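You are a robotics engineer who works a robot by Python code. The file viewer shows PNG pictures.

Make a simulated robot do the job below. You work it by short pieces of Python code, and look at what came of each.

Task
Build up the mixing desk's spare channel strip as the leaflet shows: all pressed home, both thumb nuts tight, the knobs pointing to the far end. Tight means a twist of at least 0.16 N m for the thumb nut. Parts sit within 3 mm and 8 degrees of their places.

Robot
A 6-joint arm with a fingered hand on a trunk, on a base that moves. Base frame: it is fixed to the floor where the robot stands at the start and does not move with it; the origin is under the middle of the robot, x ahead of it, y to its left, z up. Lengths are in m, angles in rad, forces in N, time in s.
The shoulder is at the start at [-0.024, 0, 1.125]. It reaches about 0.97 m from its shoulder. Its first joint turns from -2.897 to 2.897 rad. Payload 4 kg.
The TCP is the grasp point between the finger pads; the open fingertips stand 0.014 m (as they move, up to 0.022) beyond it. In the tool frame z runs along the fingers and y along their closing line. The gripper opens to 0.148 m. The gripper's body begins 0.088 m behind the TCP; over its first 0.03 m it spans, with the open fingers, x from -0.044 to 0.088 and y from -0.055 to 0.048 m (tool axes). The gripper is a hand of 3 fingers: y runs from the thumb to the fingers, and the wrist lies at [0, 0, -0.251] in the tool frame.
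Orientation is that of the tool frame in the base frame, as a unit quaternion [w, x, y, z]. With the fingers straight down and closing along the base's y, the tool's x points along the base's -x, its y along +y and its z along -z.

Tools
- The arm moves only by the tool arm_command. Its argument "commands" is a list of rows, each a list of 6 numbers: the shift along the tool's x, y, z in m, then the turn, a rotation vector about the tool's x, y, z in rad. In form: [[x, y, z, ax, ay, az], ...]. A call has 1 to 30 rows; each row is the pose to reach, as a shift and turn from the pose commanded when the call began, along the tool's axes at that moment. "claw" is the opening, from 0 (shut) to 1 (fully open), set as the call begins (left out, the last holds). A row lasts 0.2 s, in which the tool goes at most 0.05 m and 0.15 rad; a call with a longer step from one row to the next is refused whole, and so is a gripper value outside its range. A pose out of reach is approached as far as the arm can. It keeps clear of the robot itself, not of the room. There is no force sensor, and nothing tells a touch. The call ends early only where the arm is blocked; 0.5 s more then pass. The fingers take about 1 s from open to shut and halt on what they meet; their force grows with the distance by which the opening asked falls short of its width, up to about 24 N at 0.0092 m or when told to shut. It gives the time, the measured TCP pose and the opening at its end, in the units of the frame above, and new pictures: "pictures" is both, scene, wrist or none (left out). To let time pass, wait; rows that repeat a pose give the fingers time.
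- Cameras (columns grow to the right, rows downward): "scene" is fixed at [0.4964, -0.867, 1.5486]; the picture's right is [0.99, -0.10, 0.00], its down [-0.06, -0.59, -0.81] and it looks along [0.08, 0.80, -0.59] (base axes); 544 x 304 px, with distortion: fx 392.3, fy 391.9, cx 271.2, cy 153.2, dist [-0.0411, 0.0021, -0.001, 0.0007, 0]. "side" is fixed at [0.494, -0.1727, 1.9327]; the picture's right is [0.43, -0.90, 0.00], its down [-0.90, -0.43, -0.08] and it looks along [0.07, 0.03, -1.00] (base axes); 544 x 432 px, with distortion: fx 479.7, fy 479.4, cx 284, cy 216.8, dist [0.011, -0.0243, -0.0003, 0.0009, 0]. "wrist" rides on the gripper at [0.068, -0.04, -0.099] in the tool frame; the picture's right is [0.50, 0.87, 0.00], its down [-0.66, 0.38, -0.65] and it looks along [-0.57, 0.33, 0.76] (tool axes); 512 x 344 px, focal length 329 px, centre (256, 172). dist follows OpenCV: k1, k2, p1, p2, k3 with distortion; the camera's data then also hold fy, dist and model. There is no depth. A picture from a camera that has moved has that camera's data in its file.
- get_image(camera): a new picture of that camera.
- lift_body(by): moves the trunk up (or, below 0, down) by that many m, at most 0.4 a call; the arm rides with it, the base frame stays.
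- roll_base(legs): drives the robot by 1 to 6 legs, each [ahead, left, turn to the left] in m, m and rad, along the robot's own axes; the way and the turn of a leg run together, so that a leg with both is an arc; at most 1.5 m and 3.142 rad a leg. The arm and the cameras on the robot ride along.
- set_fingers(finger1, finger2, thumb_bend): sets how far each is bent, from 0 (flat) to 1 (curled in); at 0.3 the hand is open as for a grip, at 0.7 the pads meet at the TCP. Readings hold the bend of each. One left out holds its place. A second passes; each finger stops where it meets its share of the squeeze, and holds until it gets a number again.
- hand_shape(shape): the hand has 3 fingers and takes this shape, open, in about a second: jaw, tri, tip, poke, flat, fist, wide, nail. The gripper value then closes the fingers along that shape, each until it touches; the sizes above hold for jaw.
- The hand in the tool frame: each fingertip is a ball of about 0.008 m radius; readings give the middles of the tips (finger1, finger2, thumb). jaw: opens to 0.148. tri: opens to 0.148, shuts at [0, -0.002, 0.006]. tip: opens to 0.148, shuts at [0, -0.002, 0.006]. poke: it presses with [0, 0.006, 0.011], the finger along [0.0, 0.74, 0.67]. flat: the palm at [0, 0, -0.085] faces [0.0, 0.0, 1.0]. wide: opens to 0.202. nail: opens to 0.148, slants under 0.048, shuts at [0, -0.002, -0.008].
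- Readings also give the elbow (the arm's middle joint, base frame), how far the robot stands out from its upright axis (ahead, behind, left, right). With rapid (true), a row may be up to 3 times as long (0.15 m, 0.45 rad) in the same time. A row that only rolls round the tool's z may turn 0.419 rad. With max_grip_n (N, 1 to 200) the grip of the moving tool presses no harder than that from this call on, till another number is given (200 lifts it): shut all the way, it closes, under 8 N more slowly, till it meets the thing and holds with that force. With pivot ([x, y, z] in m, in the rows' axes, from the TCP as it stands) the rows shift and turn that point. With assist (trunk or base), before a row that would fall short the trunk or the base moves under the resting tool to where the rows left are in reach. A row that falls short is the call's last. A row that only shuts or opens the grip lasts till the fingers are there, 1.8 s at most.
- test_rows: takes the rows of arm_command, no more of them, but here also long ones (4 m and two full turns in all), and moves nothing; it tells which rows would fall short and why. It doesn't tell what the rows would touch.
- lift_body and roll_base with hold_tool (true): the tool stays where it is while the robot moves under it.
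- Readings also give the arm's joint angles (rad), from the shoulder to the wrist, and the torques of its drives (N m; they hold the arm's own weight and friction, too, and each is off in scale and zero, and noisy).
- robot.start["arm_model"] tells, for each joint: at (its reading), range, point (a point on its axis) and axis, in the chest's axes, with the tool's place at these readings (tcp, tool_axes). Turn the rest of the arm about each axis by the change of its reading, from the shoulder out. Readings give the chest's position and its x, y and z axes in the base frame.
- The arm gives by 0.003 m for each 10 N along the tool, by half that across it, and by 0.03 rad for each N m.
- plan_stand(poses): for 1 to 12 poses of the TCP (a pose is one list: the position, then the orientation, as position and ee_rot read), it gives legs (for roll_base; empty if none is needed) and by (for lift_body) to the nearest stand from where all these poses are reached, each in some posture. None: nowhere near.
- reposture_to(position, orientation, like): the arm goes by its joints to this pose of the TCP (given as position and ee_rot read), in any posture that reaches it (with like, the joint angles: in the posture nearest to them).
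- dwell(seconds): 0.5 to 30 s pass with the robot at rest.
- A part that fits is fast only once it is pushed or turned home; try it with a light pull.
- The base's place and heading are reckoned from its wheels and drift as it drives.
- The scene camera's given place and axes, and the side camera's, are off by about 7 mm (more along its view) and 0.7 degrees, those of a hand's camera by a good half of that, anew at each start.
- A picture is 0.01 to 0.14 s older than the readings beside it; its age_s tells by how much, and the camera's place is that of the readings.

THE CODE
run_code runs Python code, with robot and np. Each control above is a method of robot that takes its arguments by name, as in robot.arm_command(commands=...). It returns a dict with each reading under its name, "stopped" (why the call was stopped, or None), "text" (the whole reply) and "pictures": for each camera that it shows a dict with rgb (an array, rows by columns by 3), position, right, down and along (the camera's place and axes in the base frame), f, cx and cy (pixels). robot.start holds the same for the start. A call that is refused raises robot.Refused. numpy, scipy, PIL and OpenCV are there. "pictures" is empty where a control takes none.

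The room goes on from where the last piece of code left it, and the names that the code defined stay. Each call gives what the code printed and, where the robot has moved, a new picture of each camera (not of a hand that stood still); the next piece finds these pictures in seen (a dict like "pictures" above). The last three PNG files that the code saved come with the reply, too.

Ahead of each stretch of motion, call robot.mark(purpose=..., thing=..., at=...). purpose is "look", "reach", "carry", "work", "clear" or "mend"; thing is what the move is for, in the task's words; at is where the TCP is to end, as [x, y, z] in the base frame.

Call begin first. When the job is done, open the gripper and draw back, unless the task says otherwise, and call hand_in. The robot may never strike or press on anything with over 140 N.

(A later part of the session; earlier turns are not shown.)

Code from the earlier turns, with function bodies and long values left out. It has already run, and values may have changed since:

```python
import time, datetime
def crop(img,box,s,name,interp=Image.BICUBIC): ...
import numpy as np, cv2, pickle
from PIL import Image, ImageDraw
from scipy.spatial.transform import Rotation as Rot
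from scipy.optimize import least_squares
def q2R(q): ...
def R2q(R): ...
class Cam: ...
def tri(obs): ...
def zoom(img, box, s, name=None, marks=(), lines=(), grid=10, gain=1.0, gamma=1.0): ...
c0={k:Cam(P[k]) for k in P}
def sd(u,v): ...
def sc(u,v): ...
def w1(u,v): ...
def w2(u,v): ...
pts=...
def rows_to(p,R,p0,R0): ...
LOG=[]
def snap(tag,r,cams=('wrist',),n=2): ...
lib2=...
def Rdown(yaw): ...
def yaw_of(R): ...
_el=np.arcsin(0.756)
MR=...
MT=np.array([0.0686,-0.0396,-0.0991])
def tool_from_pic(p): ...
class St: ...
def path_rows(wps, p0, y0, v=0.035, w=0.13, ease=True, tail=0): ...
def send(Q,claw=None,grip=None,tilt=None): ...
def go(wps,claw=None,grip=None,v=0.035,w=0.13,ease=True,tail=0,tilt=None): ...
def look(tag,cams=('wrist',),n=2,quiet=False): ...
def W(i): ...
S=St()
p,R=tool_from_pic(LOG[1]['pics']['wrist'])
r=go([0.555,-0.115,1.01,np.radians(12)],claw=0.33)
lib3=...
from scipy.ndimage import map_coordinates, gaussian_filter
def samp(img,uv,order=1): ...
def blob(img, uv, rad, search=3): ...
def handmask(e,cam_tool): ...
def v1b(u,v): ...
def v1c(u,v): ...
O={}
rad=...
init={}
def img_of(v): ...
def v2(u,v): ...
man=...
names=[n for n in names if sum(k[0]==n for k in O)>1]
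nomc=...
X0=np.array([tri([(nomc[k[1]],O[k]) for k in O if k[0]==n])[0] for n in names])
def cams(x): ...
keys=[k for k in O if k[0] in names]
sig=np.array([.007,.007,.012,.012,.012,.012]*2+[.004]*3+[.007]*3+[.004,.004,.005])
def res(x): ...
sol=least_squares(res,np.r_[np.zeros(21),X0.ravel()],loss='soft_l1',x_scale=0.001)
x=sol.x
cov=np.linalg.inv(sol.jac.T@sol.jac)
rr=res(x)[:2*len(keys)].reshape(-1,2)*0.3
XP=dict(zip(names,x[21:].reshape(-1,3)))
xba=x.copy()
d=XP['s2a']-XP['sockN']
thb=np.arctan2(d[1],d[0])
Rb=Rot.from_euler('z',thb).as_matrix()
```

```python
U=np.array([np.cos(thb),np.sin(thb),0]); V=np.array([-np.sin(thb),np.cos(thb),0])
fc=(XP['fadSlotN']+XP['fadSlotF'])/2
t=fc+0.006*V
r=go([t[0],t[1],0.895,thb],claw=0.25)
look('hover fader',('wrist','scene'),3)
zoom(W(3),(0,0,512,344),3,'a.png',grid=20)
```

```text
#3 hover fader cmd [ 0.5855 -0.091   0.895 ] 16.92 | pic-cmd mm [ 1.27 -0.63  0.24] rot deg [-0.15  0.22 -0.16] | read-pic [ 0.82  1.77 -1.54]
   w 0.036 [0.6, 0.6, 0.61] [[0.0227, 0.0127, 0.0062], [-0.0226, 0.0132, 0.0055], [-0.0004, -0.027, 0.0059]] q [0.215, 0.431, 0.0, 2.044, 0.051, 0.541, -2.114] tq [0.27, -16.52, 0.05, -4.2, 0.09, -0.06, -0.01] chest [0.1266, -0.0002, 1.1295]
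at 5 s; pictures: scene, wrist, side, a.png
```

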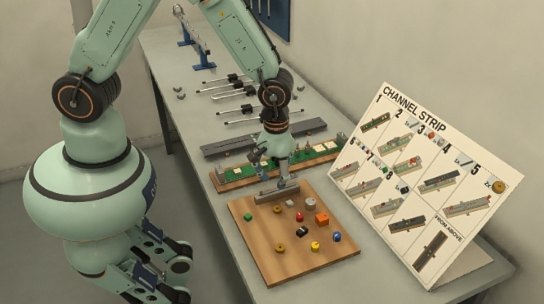

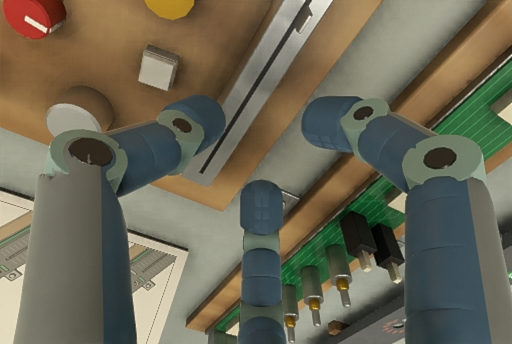

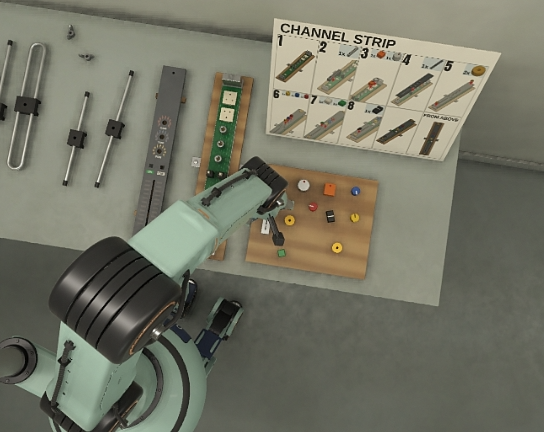

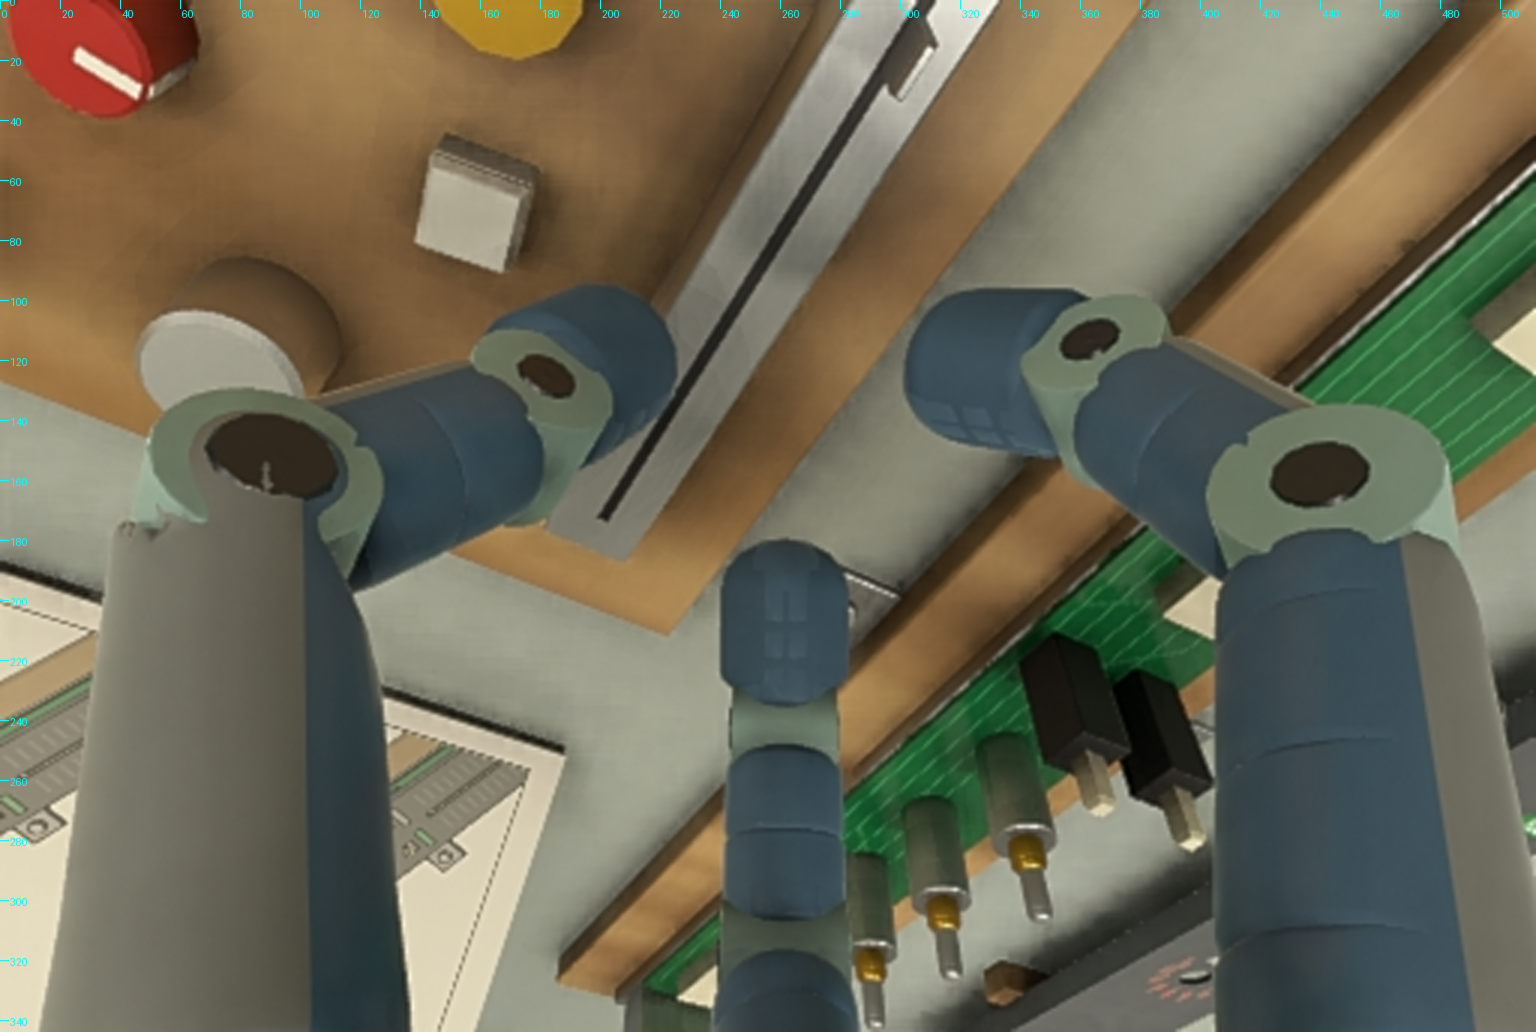

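```python
lib4=r'''
# ---- model fit, units mm / rad, frame B: origin on top of near fader socket, x along the strip
PV={}; PM={}; PS={}
def par(n,v,s=None,over=False):
    if n not in PV or over: PV[n]=float(v); PM[n]=float(v); PS[n]=s
def parpose(k,v,s,over=False):
    for i in range(6): par('%s.%d'%(k,i),v[i],s[i],over)
def getpose(p,k): return np.array([p['%s.%d'%(k,i)] for i in range(6)])
def Rxyz(a):
    cx,sx,cy,sy,cz,sz=np.cos(a[0]),np.sin(a[0]),np.cos(a[1]),np.sin(a[1]),np.cos(a[2]),np.sin(a[2])
    return np.array([[1,0,0],[0,cx,-sx],[0,sx,cx]])@np.array([[cy,0,sy],[0,1,0],[-sy,0,cy]])@np.array([[cz,-sz,0],[sz,cz,0],[0,0,1]])
def R2xyz(R): return Rot.from_matrix(R).as_euler('XYZ')
FL=np.diag([-1.,1,-1])
def Bframe(p): return np.array([p['B.x'],p['B.y'],p['B.z']]),Rxyz([0,0,p['B.t']])
def toB(X,p=None):
    o,R=Bframe(p or PV); return (np.asarray(X)*1e3-o)@R
def fromB(X,p=None):
    o,R=Bframe(p or PV); return (np.asarray(X)@R.T+o)/1e3
BODY={}; VIEW={}
class Rec(dict):
    def __init__(s,d): s.d=d; s.used=set()
    def __getitem__(s,k): s.used.add(k); return s.d[k]
    def __bool__(s): return True
def hand_pose(p,v):
    # 'hand frame' = tool frame flipped so that z is up; in B
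    V=VIEW[v]; d=getpose(p,'V%s'%v); o,RB=Bframe(p)
    return RB.T@(V['p']*1e3+d[:3]-o), RB.T@Rxyz(d[3:])@V['R']@FL
def cam_in_hand(p):
    h=getpose(p,'he'); c=Cam(); c.fx=c.fy=329.3*(1+p['f']); c.cx=256.; c.cy=172.; c.d=np.array([p['k1'],0,0,0,0])
    c.C=FL@(MT*1e3+MR@h[:3]); c.R=FL@MR@Rxyz(h[3:]); return c
def view_cam(p,v):
    V=VIEW[v]
    if V['kind']=='wrist':
        t,R=hand_pose(p,v); c=cam_in_hand(p); c.C=t+R@c.C; c.R=R@c.R; return c
    d=getpose(p,V['kind']); n=V['cam']; c=Cam(); c.__dict__=dict(n.__dict__); o,RB=Bframe(p)
    c.C=RB.T@(n.C*1e3+n.R@d[:3]-o); c.R=RB.T@n.R@Rxyz(d[3:]); return c
def body_pose(p,v,pl):
    if pl is None: return np.zeros(3),np.eye(3)
    key,parent=pl; a=getpose(p,key); t,R=a[:3],Rxyz(a[3:])
    if parent=='hand':
        th,Rh=hand_pose(p,VIEW[v].get('hand',v)); return th+Rh@t,Rh@R
    return t,R
def solids(p,v):
    names=[];rows=[];fl=[];Ts=[];Rs=[]
    for b,pl in VIEW[v]['place'].items():
        t,R=body_pose(p,v,pl)
        for s in BODY[b](p):
            names.append(b+'/'+s[0]); fl.append(s[1]); rows.append(s[2:]); Ts.append(t); Rs.append(R)
    return names,fl,np.array(rows,float),np.array(Ts),np.array(Rs)
def place(rows,Ts,Rs,idx,abc):
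    r=rows[idx]; L=np.c_[r[:,0]+abc[:,0]*r[:,4],r[:,1]+abc[:,1]*r[:,5],r[:,2]+abc[:,2]*(r[:,3]-r[:,2])]
    return Ts[idx]+np.einsum('nij,nj->ni',Rs[idx],L)
def occluded(C,X,fl,rows,Ts,Rs):
    occ=np.zeros(len(X),bool)
    for f,r,t,R in zip(fl,rows,Ts,Rs):
        if r[3]-r[2]<0.7 or 'n' in f: continue
        c=R.T@(C-t)-[r[0],r[1],0]; d=(X-C)@R; d=np.where(np.abs(d)<1e-9,1e-9,d); e=0.25
        ta,tb=(r[2]+e-c[2])/d[:,2],(r[3]-e-c[2])/d[:,2]; lo,hi=np.minimum(ta,tb),np.maximum(ta,tb)
        if f[0]=='B':
            for k in (0,1):
                h=max(r[4+k]-e,0.05); ta,tb=(-h-c[k])/d[:,k],(h-c[k])/d[:,k]; lo=np.maximum(lo,np.minimum(ta,tb)); hi=np.minimum(hi,np.maximum(ta,tb))
        else:
            A=d[:,0]**2+d[:,1]**2; Bq=c[0]*d[:,0]+c[1]*d[:,1]; D=Bq**2-A*(c[0]**2+c[1]**2-(r[4]-e)**2)
            sq=np.sqrt(np.maximum(D,0)); lo=np.maximum(lo,(-Bq-sq)/A); hi=np.where(D>0,np.minimum(hi,(-Bq+sq)/A),-1)
        occ|=(lo<hi)&(lo<0.999)&(hi>0)
    return occ
def samples(p,v,step=2.5):
    # flags: B box / C cylinder / P dot; t top, v verticals (s: outline ones only), b bottom, n no occluder
    c=view_cam(p,v); names,fl,rows,Ts,Rs=solids(p,v); I=[];A=[];D=[]
    for i,(f,r) in enumerate(zip(fl,rows)):
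        cl=Rs[i].T@(c.C-Ts[i])-[r[0],r[1],0]; dist=np.linalg.norm(cl-[0,0,r[3]]); k=c.fx/dist/step
        def line(a,b,L):
            n=int(np.clip(L*k,2,45)); m=min(0.3,1.5/(L*k*step+1e-6))
            t=np.linspace(m,1-m,n)[:,None]; a=np.array(a,float);b=np.array(b,float)
            I.append(np.full(n,i)); A.append(a+(b-a)*t); D.append(np.tile(b-a,(n,1)))
        if f[0]=='B':
            cs=[(-1,-1),(1,-1),(1,1),(-1,1)]; vis=[cl[1]<-r[5],cl[0]>r[4],cl[1]>r[5],cl[0]<-r[4]]
            for j in range(4):
                a,b=cs[j],cs[(j+1)%4]; L=2*r[4+j%2]
                if 't' in f and not('o' in f and vis[j]) and not('x' in f and j%2==1): line(a+(1,),b+(1,),L)
                if 'b' in f and vis[j]: line(a+(0,),b+(0,),L)
                if ('v' in f and (vis[j] or vis[j-1])) or ('s' in f and vis[j]!=vis[j-1]): line(a+(0,),a+(1,),r[3]-r[2])
        elif f[0]=='C':
            n=int(np.clip(2*np.pi*r[4]*k,8,60)); an=np.arange(n)*2*np.pi/n; ca,sa=np.cos(an),np.sin(an)
            front=cl[0]*ca+cl[1]*sa>r[4]
            for ch,z in (('t',1),('b',0)):
                if ch in f:
                    m=front if ch=='b' else (~front if 'o' in f else np.ones(n,bool))
                    I.append(np.full(m.sum(),i)); A.append(np.c_[ca,sa,np.full(n,z)][m]); D.append(np.c_[-sa,ca,0*sa][m])
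            h=np.hypot(cl[0],cl[1])
            if ('v' in f or 's' in f) and h>r[4]*1.5:
                for sg in (1,-1):
                    a=np.arctan2(cl[1],cl[0])+sg*np.arccos(r[4]/h); line((np.cos(a),np.sin(a),0),(np.cos(a),np.sin(a),1),r[3]-r[2])
        elif f[0]=='P':
            I.append(np.array([i])); A.append(np.array([[0,0,1.]])); D.append(np.zeros((1,3)))
    I=np.concatenate(I);A=np.concatenate(A);D=np.concatenate(D)
    X=place(rows,Ts,Rs,I,A); ok=((X-c.C)@c.R[:,2])>20
    Y=(X-c.C)@c.R; ok&=np.hypot(Y[:,0],Y[:,1])<1.1*Y[:,2]
    uv=c.proj(X); H,Wd=VIEW[v]['img'].shape[:2]
    ok&=(uv[:,0]>3)&(uv[:,0]<Wd-3)&(uv[:,1]>3)&(uv[:,1]<H-3)
    I,A,D,X,uv=I[ok],A[ok],D[ok],X[ok],uv[ok]
    ok=~occluded(c.C,X,fl,rows,Ts,Rs)
    if VIEW[v].get('mask') is not None: ok&=VIEW[v]['mask'][uv[:,1].astype(int),uv[:,0].astype(int)]==0
    I,A,D,X,uv=I[ok],A[ok],D[ok],X[ok],uv[ok]
    tg=c.proj(place(rows,Ts,Rs,I,A+D*1e-3))-uv; nn=np.linalg.norm(tg,axis=1)
    N=np.c_[tg[:,1],-tg[:,0]]/(nn[:,None]+1e-12)
    isP=np.array([fl[i][0]=='P' for i in I],bool)
    return dict(I=I,A=A,uv=uv,N=N,isP=isP,names=names,pr=rows[I,4]*c.fx/np.linalg.norm(X-c.C,axis=1))
def measure(p,v,L=2.0,thr=7,skip=()):
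    s=samples(p,v); img=VIEW[v]['img']
    use=np.array([not any(s['names'][i].startswith(k) for k in tuple(skip)+tuple(VIEW[v].get('skip',()))) for i in s['I']],bool)
    m=~s['isP']&use; uv,N=s['uv'][m],s['N'][m]; T=np.c_[-N[:,1],N[:,0]]
    ts=np.arange(-L-1,L+1.01,0.25)
    pr=sum(samp(img,uv[:,None]+ts[None,:,None]*N[:,None]+k*T[:,None]) for k in (-0.8,0,0.8))/3
    g=np.linalg.norm(pr[:,4:]-pr[:,:-4],axis=2); tg=ts[2:-2]
    g=(g[:,:-2]+2*g[:,1:-1]+g[:,2:])/4; tg=tg[1:-1]
    pk=np.zeros_like(g,bool); pk[:,1:-1]=(g[:,1:-1]>=g[:,:-2])&(g[:,1:-1]>g[:,2:])
    sc=np.where(pk,g*np.exp(-0.5*(tg/(0.7*L))**2),0); j=sc.argmax(1).clip(1,len(tg)-2); n=np.arange(len(j))
    a,b,c_=g[n,j-1],g[n,j],g[n,j+1]; t=tg[j]+0.25*np.clip(0.5*(a-c_)/(a-2*b+c_-1e-9),-1,1)
    ok=(sc[n,j]>0)&(b>thr)
    I=list(s['I'][m][ok]);A=list(s['A'][m][ok]);Q=list((uv+t[:,None]*N)[ok]);NN=list(N[ok]);Wt=list(np.minimum(1,b/25)[ok])
    for k in np.where(s['isP']&use)[0]:
        cc,q=blob(img,s['uv'][k],max(0.9,s['pr'][k]*0.95),min(L,1.5)//0.5*0.5)
        if cc is not None and q>25 and np.linalg.norm(cc-s['uv'][k])<L+0.5:
            for n_ in ((1.,0),(0,1.)): I.append(s['I'][k]);A.append(s['A'][k]);Q.append(cc);NN.append(n_);Wt.append(2.5)
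    VIEW[v]['m']=dict(I=np.array(I,int),A=np.array(A).reshape(-1,3),Q=np.array(Q).reshape(-1,2),N=np.array(NN).reshape(-1,2),W=np.array(Wt),names=s['names'])
def resid(p,v):
    m=VIEW[v]['m']; c=view_cam(p,v); names,fl,rows,Ts,Rs=solids(p,v)
    return ((c.proj(place(rows,Ts,Rs,m['I'],m['A']))-m['Q'])*m['N']).sum(1)
SD={}
def fit(views,free=None,Ls=(3,2,1.5,1.2),skip=(),sig=0.5,verbose=True,inner=2):
    for L in Ls:
        for v in views: measure(PV,v,L,skip=skip)
        for it in range(inner):
            use={}
            for v in views:
                rc=Rec(PV); resid(rc,v); use[v]=[k for k in rc.used if PS[k]!=0 and (free is None or free(k))]
            ks=sorted(set(sum(use.values(),[]))); ix={k:i for i,k in enumerate(ks)}
            H=np.zeros((len(ks),)*2); g=np.zeros(len(ks))
            for v in views:
                r=resid(PV,v); J=np.zeros((len(r),len(use[v])))
                if len(r)==0: continue
                for j,k in enumerate(use[v]):
                    o=PV[k]; PV[k]=o+1e-5; J[:,j]=(resid(PV,v)-r)/1e-5; PV[k]=o
                w=(VIEW[v]['m']['W']*VIEW[v].get('w',1)/sig)**2/(1+(r/(0.3*L))**2); ii=[ix[k] for k in use[v]]
                H[np.ix_(ii,ii)]+=J.T@(J*w[:,None]); g[ii]+=J.T@(w*r)
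            for k,i in ix.items():
                s=PS[k] or 100; H[i,i]+=1/s**2; g[i]+=(PV[k]-PM[k])/s**2
            dx=-np.linalg.solve(H,g)
            for k,i in ix.items(): PV[k]+=dx[i]
    sd=np.sqrt(np.diag(np.linalg.inv(H))); SD.update(zip(ks,sd))
    if verbose: print('fit',{v:(len(VIEW[v]['m']['I']),round(float(np.median(np.abs(resid(PV,v)))),2)) for v in views})
def overlay(v,box,s,name,meas=True,gamma=1.0,gain=1.0):
    im=zoom(VIEW[v]['img'],box,s,grid=20,gamma=gamma,gain=gain); d=ImageDraw.Draw(im); sm=samples(PV,v,1.5); x0,y0=max(0,int(round(box[0]))),max(0,int(round(box[1])))
    for u in sm['uv']:
        x,y=(u[0]-x0)*s,(u[1]-y0)*s; d.ellipse([x-1,y-1,x+1,y+1],fill=(255,0,255))
    im.save(name)
def camtool():
    c=cam_in_hand(PV); c.C=FL@c.C/1e3; c.R=FL@c.R; return c
def addview(i,place,sp=0.7,sr=0.004,cmdw=2.0):
    e=LOG[i]; p1,R1=tool_from_pic(e['pics']['wrist']); p2=np.array(e['read']['position']); R2=q2R(e['read']['ee_rot'])
    ps=[p1,p2]; Rs=[R1,R2]; w=[1,1]
    if 'cmd' in e and cmdw>0: ps.append(e['cmd'][0]); Rs.append(e['cmd'][2]); w.append(cmdw)
    VIEW[i]=dict(kind='wrist',p=np.average(ps,0,w),R=Rot.from_matrix(Rs).mean(w).as_matrix(),img=np.asarray(W(i),np.float32),place=dict(place),mask=handmask(e,camtool()))
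    parpose('V%d'%i,[0]*6,[sp]*3+[sr]*3,True)
def show(pre):
    print(' '.join('%s=%.2f(%.2f)'%(k,PV[k],SD.get(k,0)) for k in PV if any(k.startswith(q) for q in pre)))
def showpose(k):
    a=getpose(PV,k); s=np.array([SD.get('%s.%d'%(k,i),0) for i in range(6)])
    print(k,a[:3].round(2),np.degrees(a[3:]).round(2),'sd',s[:3].round(2),np.degrees(s[3:]).round(2))
'''
open('/workdir/lib4.py','w').write(lib4); exec(lib4)
mod=r'''
for k,v in dict(tz=-25,bz=-19,b0=-72,b1=363,bw=44.5,pz=-6,uN=-51.2,uF=342.4,kx=7.5,ky=20.5,kz=24,str_=2.5,stz=35,fs=80.1,sh=9,u1=262.8,u2=301.2,h1=14.5,h2=14.5,
    s1a=254.6,s1b=268.4,s1v=6,s2a=309.8,s2b=296.3,s2v=7,swu=116.7,swv=13,swh=6.5,swz=22,smh=2.5,smz=35,po0=154,pod=33.8,por=7,poz=17,shr=2.3,shz=37.5,
    t0=-64.3,t1=164.5,t2=-371,t3=-95.3,trz=-17,
    fpx=211,fpy=27,fph=7,fdx=62,fdy=8.5,fdh=22,fsx=54,fsy=0.9,lvu=-41,lvx=4,lvy=0.8,lvh=12,
    canr=13,canh=24,cand=9,orx=13,ory=11.5,orh=23,ord_=9,knr=9.5,knh=17,nr=12,nh=9,btx=7.5,bth=10,cpx=12.5,cpy=7.5,cph=14).items(): par(k,v,2.5)
def board(p):
    L=[('base','Bt',(p['b0']+p['b1'])/2,0,p['tz'],p['bz'],(p['b1']-p['b0'])/2,p['bw'])]
    for n in 'NF':
        L+=[('blk'+n,'Bts',p['u'+n],0,p['pz'],p['kz'],p['kx'],p['ky']),('stud'+n,'Cs',p['u'+n],0,p['kz'],p['stz'],p['str_'],p['str_'])]
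    for n,u in (('N',0),('F',p['fs'])):
        L+=[('sock'+n,'Bt',u,0,p['pz'],0,p['sh'],p['sh']),('hole'+n,'P',u,0,0,0,1.5,1.5)]
    for n in '12':
        L+=[('s'+n,'Bt',p['u'+n],0,p['pz'],0,p['h'+n],p['h'+n])]+[('s%sh'%n,'P',p['s'+n+a],k*p['s'+n+'v'],0,0,1.2,1.2) for a,k in (('a',0),('b',1),('b',-1))]
    for k in (1,-1):
        L+=[('sw','Bts',p['swu'],k*p['swv'],p['pz'],p['swz'],p['swh'],p['swh']),('stem','Btos',p['swu'],k*p['swv'],p['swz'],p['smz'],p['smh'],p['smh'])]
    for k in range(3):
        u=p['po0']+k*p['pod']
        L+=[('pot','Ctos',u,0,p['pz'],p['poz'],p['por'],p['por']),('collar','C',u,0,p['poz'],p['kz'],3.6,3.6),('shaft','Ctos',u,0,p['kz']+1,p['shz'],p['shr'],p['shr'])]
    return L
BODY['board']=board
BODY['tray']=lambda p:[('tray','Bt',(p['t0']+p['t1'])/2,(p['t2']+p['t3'])/2,p['tz'],p['trz'],(p['t1']-p['t0'])/2,(p['t3']-p['t2'])/2)]
def plate(p):  # origin: top face, midway between the stud holes
    m=(p['uN']+p['uF'])/2
    return [('top','Bto',0,0,-p['fph'],0,p['fpx'],p['fpy'])]+[('hole','P',p[k]-m,0,0,0,2.7,2.7) for k in ('uN','uF')]+[('pothole','Ct',p['po0']+k*p['pod']-m,0,0,0,p['fphr'],p['fphr']) for k in range(3)]+[('slot','Bt',p['fpsu'],0,0,0,p['fpsx'],p['fpsy'])]
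for k,v in dict(fphr=4.5,fpsu=40-145.6,fpsx=54,fpsy=1.4).items(): par(k,v,2.5)
BODY['plate']=plate
# loose parts: origin at the middle of the top face
BODY['fader']=lambda p:[('body','Bts',0,0,-p['fdh'],0,p['fdx'],p['fdy']),('slot','Bt',0,0,0,0,p['fsx'],p['fsy']),('lever','B',p['lvu'],0,0,p['lvh'],p['lvx'],p['lvy'])]
BODY['can']=lambda p:[('body','Ctsb',0,0,-p['canh'],0,p['canr'],p['canr']),('dot','P',p['cand'],0,0,0,1.9,1.9)]
BODY['orange']=lambda p:[('body','Btvb',0,0,-p['orh'],0,p['orx'],p['ory']),('dot','P',p['ord_'],0,0,0,1.9,1.9)]
for k,v in dict(ptu=5,ptx=4.2,pty=0.9).items(): par(k,v,1)
for n in ('red','blue','yellow'): BODY[n]=lambda p:[('body','Ctsb',0,0,-p['knh'],0,p['knr'],p['knr']),('ptr','Btx',p['ptu'],0,0,0,p['ptx'],p['pty'])]
for n in ('nutA','nutB'): BODY[n]=lambda p:[('body','Ctb',0,0,-p['nh'],0,p['nr'],p['nr']),('hole','P',0,0,0,0,2.7,2.7)]
for n in ('white','green'): BODY[n]=lambda p:[('body','Btsb',0,0,-p['bth'],0,p['btx'],p['btx'])]
BODY['cap']=lambda p:[('body','Btosb',0,0,-p['cph'],0,p['cpx'],p['cpy'])]
'''
open('/workdir/mod.py','w').write(mod); exec(mod)
for k,v in zip(('B.x','B.y','B.z','B.t'),list(XP['sockN']*1e3)+[thb]): par(k,v,None)
par('f',0,0.002); par('k1',0,0.002)
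parpose('he',[0]*6,[4,4,4,.007,.007,.007])
for i in range(6): PV['he.%d'%i]=xba[12+i]*(1e3 if i<3 else 1)
for nm,o in (('side',0),('scene',6)):
    parpose(nm,[0]*6,[7,7,14,.012,.012,.012])
    for i in range(6): PV['%s.%d'%(nm,i)]=xba[o+i]*(1e3 if i<3 else 1)
cc=cams(xba)
def Bz(v,uv,z): return toB(cc[v].atz(uv,fromB([0,0,z])[2]))
def ang(a,b): return np.arctan2(b[1]-a[1],b[0]-a[0])
init_pose={'plate':([145.6,140.2,-5.7],0),'fader':([64.8,-130.3,7.5],0),'nutA':(toB(XP['nutA']),0),'nutB':(toB(XP['nutB']),0)}
a=Bz(1,v1c(768,717),7); init_pose['can']=(a,ang(a,toB(XP['candot'])))
a=Bz(1,v1c(503,668),7); init_pose['orange']=(a,ang(a,toB(XP['ordot'])))
for n,cen,tip in (('red',(664,507),(698,523)),('blue',(237,620),(215,592)),('yellow',(186,358),(198,402))):
    a=Bz(1,v1c(*cen),4); init_pose[n]=(a,ang(a,Bz(1,v1c(*tip),4)))
init_pose['white']=(toB(XP['white']),ang(Bz(1,v1c(888,522),-2),Bz(1,v1c(887,582),-2)))
init_pose['green']=(toB(XP['green']),ang(Bz(0,w1(833,325),-3),Bz(0,w1(848,387),-3)))
init_pose['cap']=(Bz(1,v1c(463,391),0),ang(Bz(1,v1c(416,330),0),Bz(1,v1c(447,448),0)))
PLACE={'board':None,'tray':None}
for n,(t_,a_) in init_pose.items():
    parpose(n+'0',list(t_)+[0,0,a_],[3,3,3,0,0,0 if n.startswith('nut') else 0.2]); PLACE[n]=(n+'0','B'); showpose(n+'0')
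for i in range(4): addview(i,PLACE)
PS['V0.0']=PS['V0.1']=4; PS['V0.5']=0.01; PV['V0.0'],PV['V0.1'],PV['V0.5']=1.7+0.3,-0.9+0.6,0.0019
for nm in ('side','scene'):
    VIEW[nm]=dict(kind=nm,cam=c0[nm],img=LOG[0]['pics'][nm]['rgb'],place=dict(PLACE),mask=None)
overlay(1,(70,0,450,260),4,'a.png'); overlay(3,(0,0,512,344),3,'b.png'); overlay('scene',(195,105,375,295),7,'c.png')
```

```text
plate0 [145.6 140.2  -5.7] [0. 0. 0.] sd [0 0 0] [0. 0. 0.]
fader0 [  64.8 -130.3    7.5] [0. 0. 0.] sd [0 0 0] [0. 0. 0.]
nutA0 [  41.38 -181.26   -2.44] [0. 0. 0.] sd [0 0 0] [0. 0. 0.]
nutB0 [  -3.67 -296.91   -2.79] [0. 0. 0.] sd [0 0 0] [0. 0. 0.]
can0 [ 123.16 -200.18    7.  ] [0.   0.   0.04] sd [0 0 0] [0. 0. 0.]
orange0 [ 124.5 -259.8    7. ] [ 0.    0.   -4.12] sd [0 0 0] [0. 0. 0.]
red0 [  78.27 -228.5     4.  ] [ 0.    0.   75.03] sd [0 0 0] [0. 0. 0.]
blue0 [ 128.06 -318.53    4.  ] [   0.      0.   -143.91] sd [0 0 0] [0. 0. 0.]
yellow0 [  68.52 -325.91    4.  ] [ 0.    0.   11.42] sd [0 0 0] [0. 0. 0.]
white0 [  78.53 -172.97   -2.2 ] [0.   0.   8.52] sd [0 0 0] [0. 0. 0.]
green0 [ -34.69 -173.74   -4.09] [ 0.    0.   16.21] sd [0 0 0] [0. 0. 0.]
cap0 [  64.21 -271.94    0.  ] [ 0.    0.   15.35] sd [0 0 0] [0. 0. 0.]
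at 5 s; pictures: a.png, b.png, c.png
```

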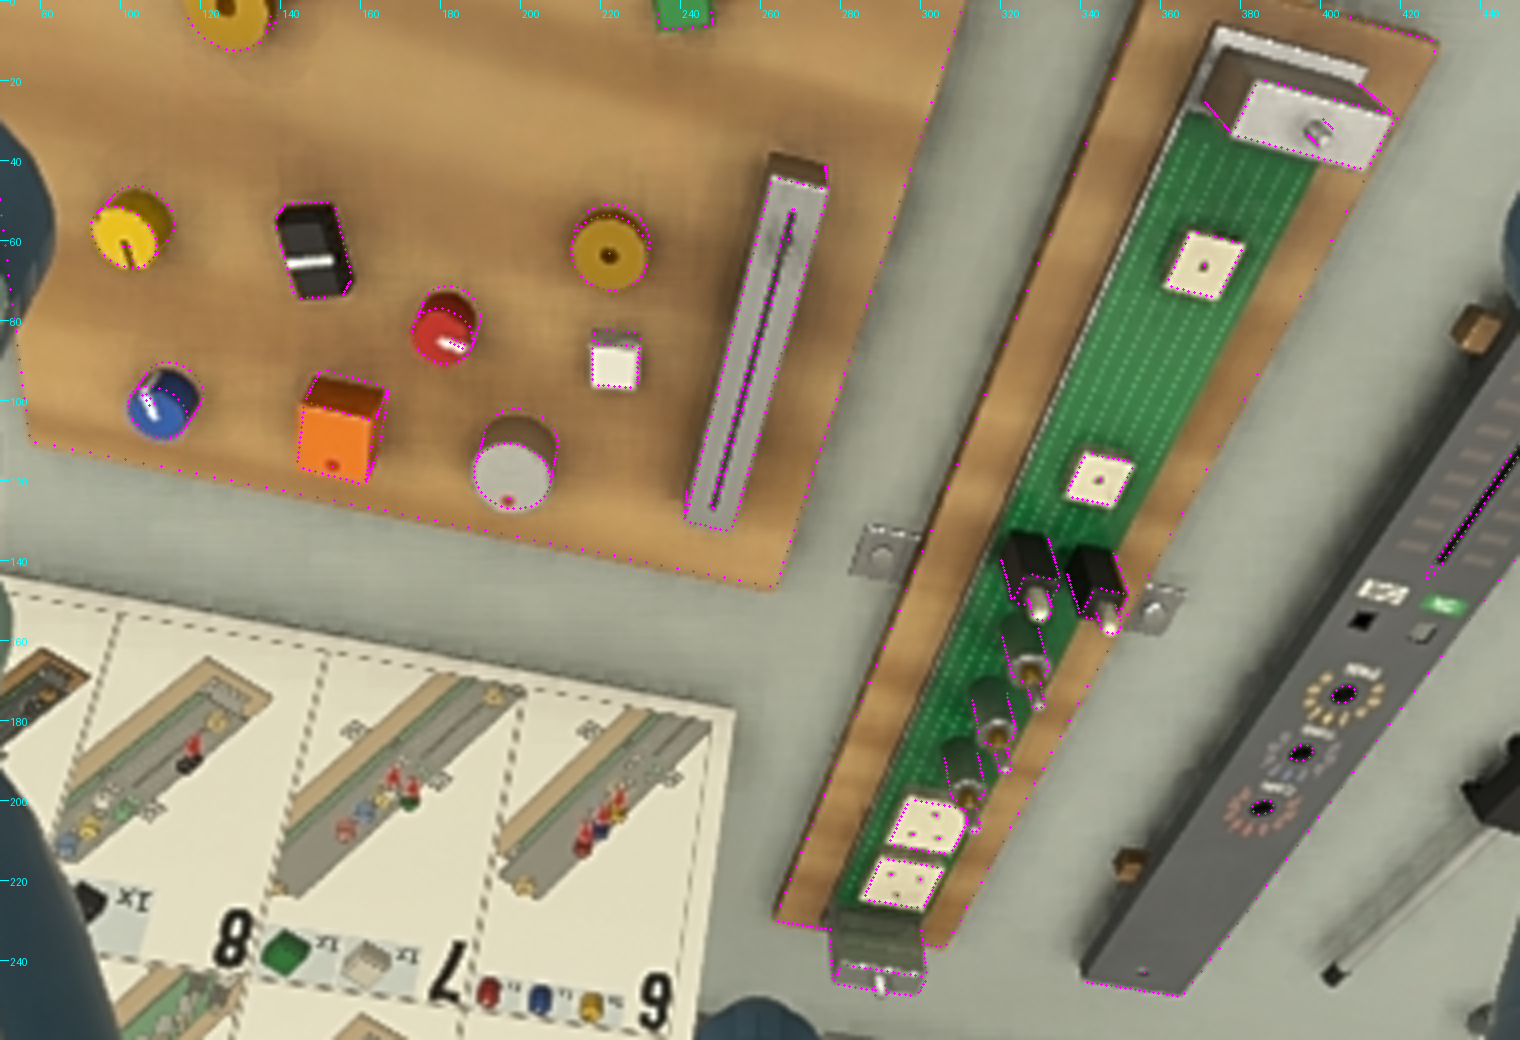

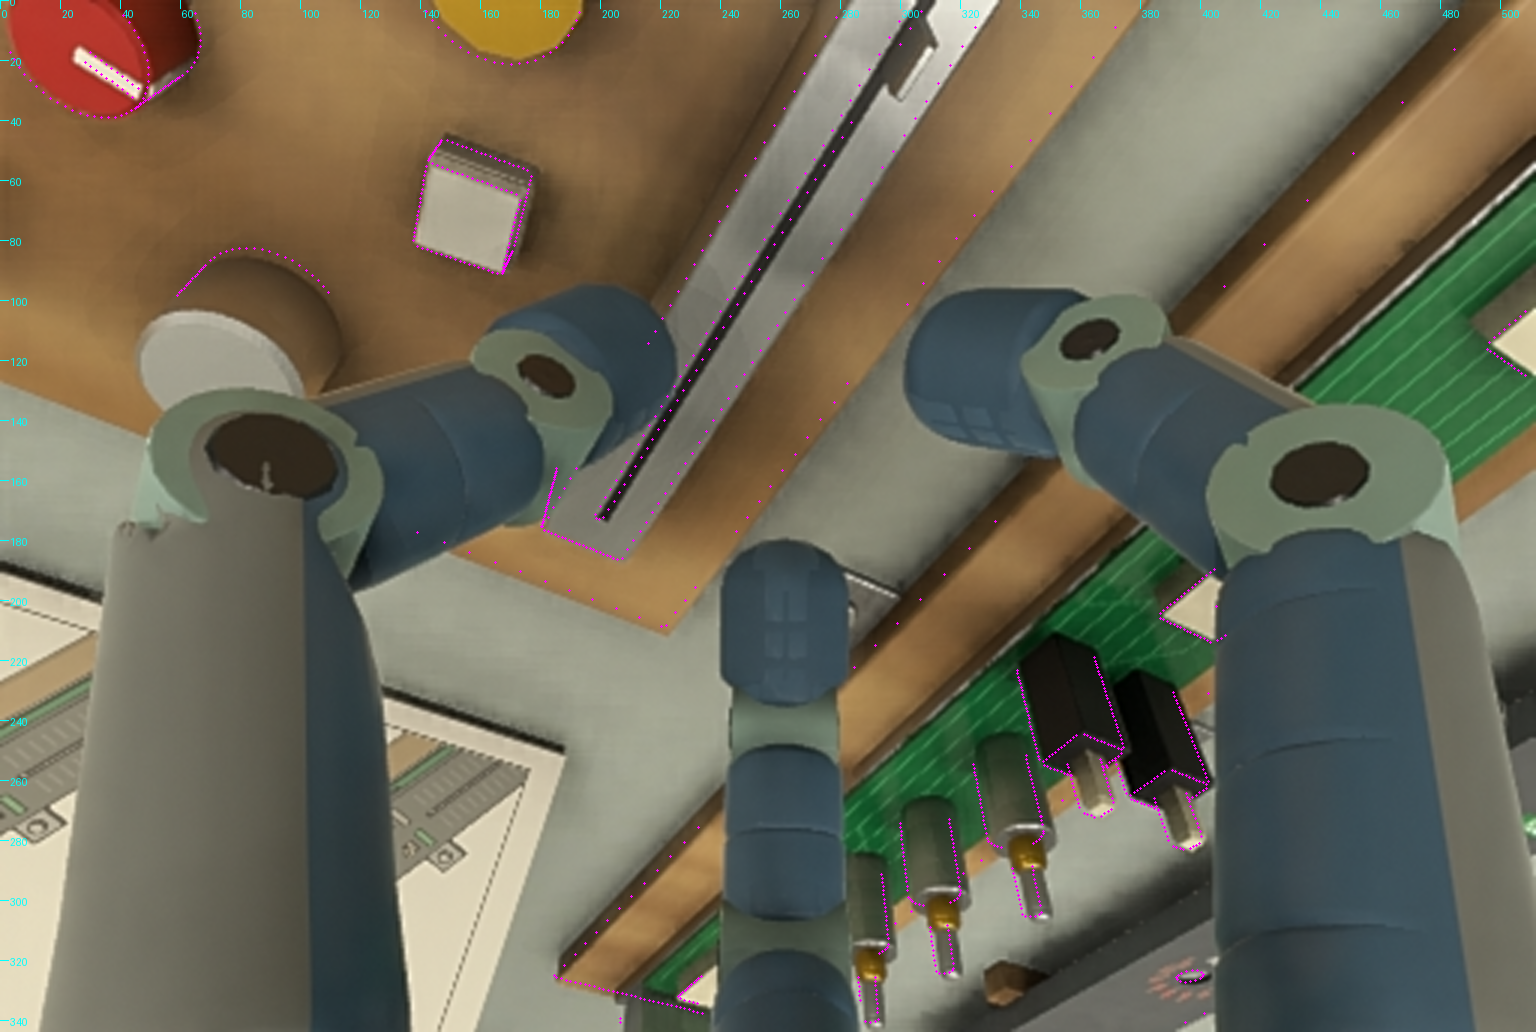

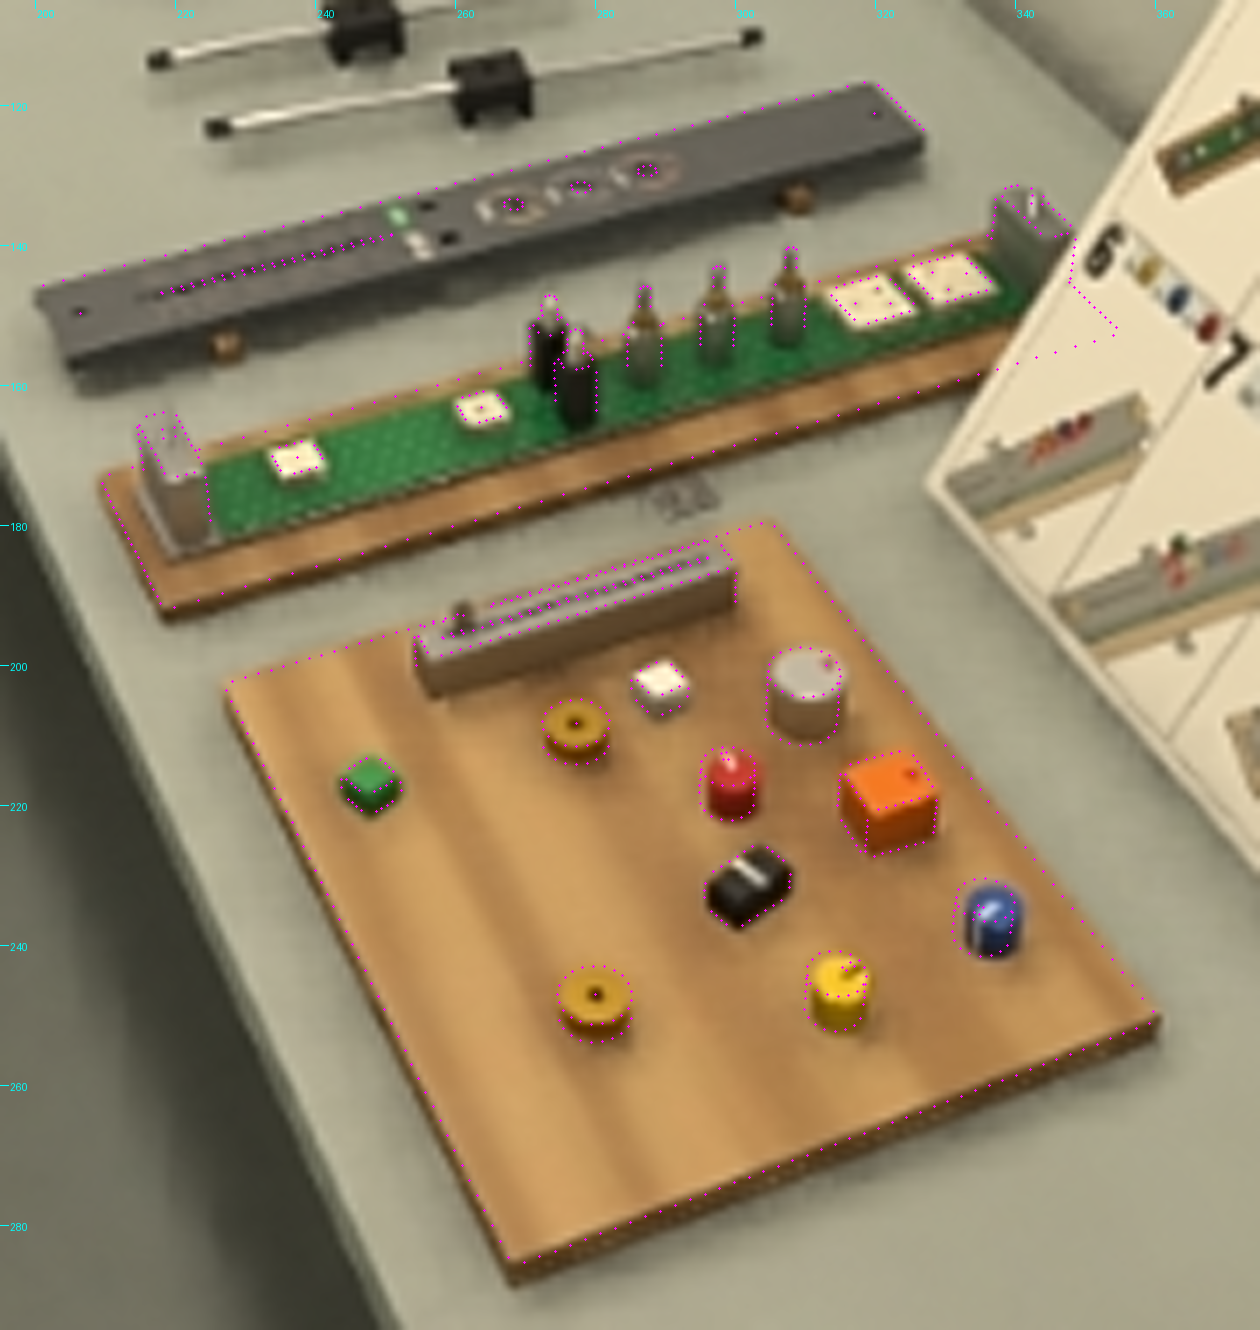

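```python
m=np.zeros((304,544),np.uint8); cv2.fillPoly(m,[np.array([(324,174),(382,78),(530,176),(428,295)])],1); VIEW['scene']['mask']=m
VIEW['scene']['w']=0.7
PV['fpsu']=PM['fpsu']=32-145.6
BODY['tray']=lambda p:[('tray','Btb',(p['t0']+p['t1'])/2,(p['t2']+p['t3'])/2,p['tz'],p['trz'],(p['t1']-p['t0'])/2,(p['t3']-p['t2'])/2)]
ALL=[0,1,2,3,'side','scene']
t0=time.time(); fit(ALL,Ls=(2.5,2,1.5,1.2,1.2)); print(time.time()-t0)
def report():
    print(' '.join('%s=%.2f(%.2f)'%(k,PV[k],SD.get(k,0)) for k in PV if '.' not in k or k.startswith('B.')), 'Bt deg',np.degrees(PV['B.t']),'f',PV['f'],PV['k1'])
    for k in PV:
        if k.endswith('.0'): showpose(k[:-2])
report()
overlay(2,(0,0,512,344),3,'a.png'); overlay(3,(0,0,512,344),3,'b.png'); overlay('scene',(195,105,375,295),7,'c.png')
```

```text
fit {0: (961, 0.12), 1: (1121, 0.13), 2: (926, 0.13), 3: (696, 0.14), 'side': (965, 0.2), 'scene': (902, 0.15)}
20.019942045211792
tz=-28.02(0.39) bz=-16.86(0.13) b0=-72.70(0.21) b1=362.91(0.73) bw=44.64(0.10) pz=-6.00(2.50) uN=-51.04(0.13) uF=341.15(0.65) kx=7.38(0.05) ky=20.65(0.10) kz=23.29(0.18) str_=2.37(0.08) stz=35.00(2.50) fs=80.02(0.18) sh=9.25(0.05) u1=261.04(0.53) u2=301.17(0.60) h1=15.35(0.16) h2=15.43(0.15) s1a=254.11(0.56) s1b=267.97(0.53) s1v=6.03(0.20) s2a=309.19(0.65) s2b=295.95(0.58) s2v=6.88(0.22) swu=117.10(0.22) swv=12.97(0.05) swh=6.68(0.03) swz=21.55(0.12) smh=2.42(0.04) smz=34.56(0.18) po0=153.26(0.28) pod=33.99(0.10) por=7.85(0.06) poz=19.88(0.17) shr=2.91(0.06) shz=37.19(0.20) t0=-64.87(0.21) t1=165.87(0.36) t2=-370.29(0.67) t3=-95.28(0.20) trz=-14.70(0.29) fpx=209.83(0.45) fpy=26.82(0.14) fph=7.00(2.50) fdx=62.79(0.17) fdy=8.76(0.03) fdh=22.00(2.50) fsx=54.06(0.19) fsy=1.11(0.02) lvu=-41.00(2.50) lvx=4.00(2.50) lvy=0.80(2.50) lvh=12.00(2.50) canr=13.46(0.12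) canh=20.18(0.38) cand=10.19(0.44) orx=12.86(0.10) ory=11.72(0.07) orh=20.66(0.30) ord_=8.19(0.18) knr=9.29(0.04) knh=15.61(0.19) nr=11.26(0.05) nh=8.76(0.38) btx=7.25(0.05) bth=13.26(0.59) cpx=12.80(0.14) cpy=7.76(0.13) cph=12.19(0.57) fphr=4.96(0.11) fpsu=-114.96(0.44) fpsx=55.99(0.36) fpsy=1.89(0.10) ptu=5.01(1.00) ptx=4.18(1.00) pty=1.34(0.09) B.x=486.52(2.42) B.y=5.05(2.50) B.z=843.20(3.57) B.t=0.30(0.00) f=-0.00(0.00) k1=-0.00(0.00) Bt deg 17.02787666138809 f -0.00012326636613819964 -0.00016526051868890804
he [-1.74 -3.26 -4.9 ] [ 0.14  0.21 -0.42] sd [2.43 2.89 3.17] [0.12 0.19 0.21]
side [-1.17 -5.43  3.45] [ 0.01  0.51 -0.36] sd [3.34 3.5  3.8 ] [0.15 0.14 0.24]
scene [-2.85  2.62 14.08] [-0.32 -0.1   0.88] sd [4.13 3.37 3.54] [0.08 0.2  0.16]
plate0 [144.89 139.92  -5.38] [ 0.    0.   -0.02] sd [0.37 0.31 0.27] [0.   0.   0.04]
fader0 [  65.29 -130.08    7.49] [0.   0.   0.03] sd [0.23 0.24 0.32] [0.   0.   0.04]
nutA0 [  41.72 -181.06   -1.98] [0. 0. 0.] sd [0.2  0.32 0.43] [0. 0. 0.]
nutB0 [  -3.25 -296.75   -1.94] [0. 0. 0.] sd [0.28 0.54 0.49] [0. 0. 0.]
can0 [ 124.58 -200.29    6.23] [0.   0.   0.64] sd [0.4  0.37 0.51] [0.   0.   1.32]
orange0 [ 125.08 -260.13    7.38] [ 0.    0.   -0.54] sd [0.34 0.47 0.41] [0.   0.   0.36]
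red0 [  80.43 -229.25    2.14] [ 0.   0.  74.6] sd [0.28 0.41 0.44] [0.   0.   1.07]
blue0 [ 131.27 -319.88    2.13] [   0.      0.   -151.27] sd [0.41 0.59 0.54] [0.   0.   4.05]
yellow0 [  70.19 -326.41    2.2 ] [0.   0.   9.93] sd [0.34 0.6  0.58] [0.   0.   3.67]
white0 [  79.51 -173.43   -2.08] [0.   0.   8.09] sd [0.36 0.31 0.62] [0.   0.   0.51]
green0 [ -34.4  -173.64   -2.69] [ 0.    0.   24.62] sd [0.38 0.37 0.78] [0.   0.   2.54]
cap0 [  65.13 -271.52   -1.47] [ 0.    0.   17.79] sd [0.32 0.5  0.58] [0.   0.   0.79]
V0 [ 2.    0.15 -0.04] [ 0.02 -0.02  0.13] sd [0.75 1.11 0.46] [0.11 0.12 0.13]
V1 [-0.36  0.2   0.32] [-0.02 -0.05  0.08] sd [0.57 0.58 0.42] [0.11 0.12 0.13]
V2 [-0.24  0.21 -0.24] [-0.03 -0.03  0.07] sd [0.43 0.42 0.38] [0.11 0.11 0.13]
V3 [ 0.52 -0.47 -0.  ] [-0.03  0.09 -0.02] sd [0.51 0.52 0.46] [0.11 0.12 0.13]
at 5 s; pictures: a.png, b.png, c.png
```

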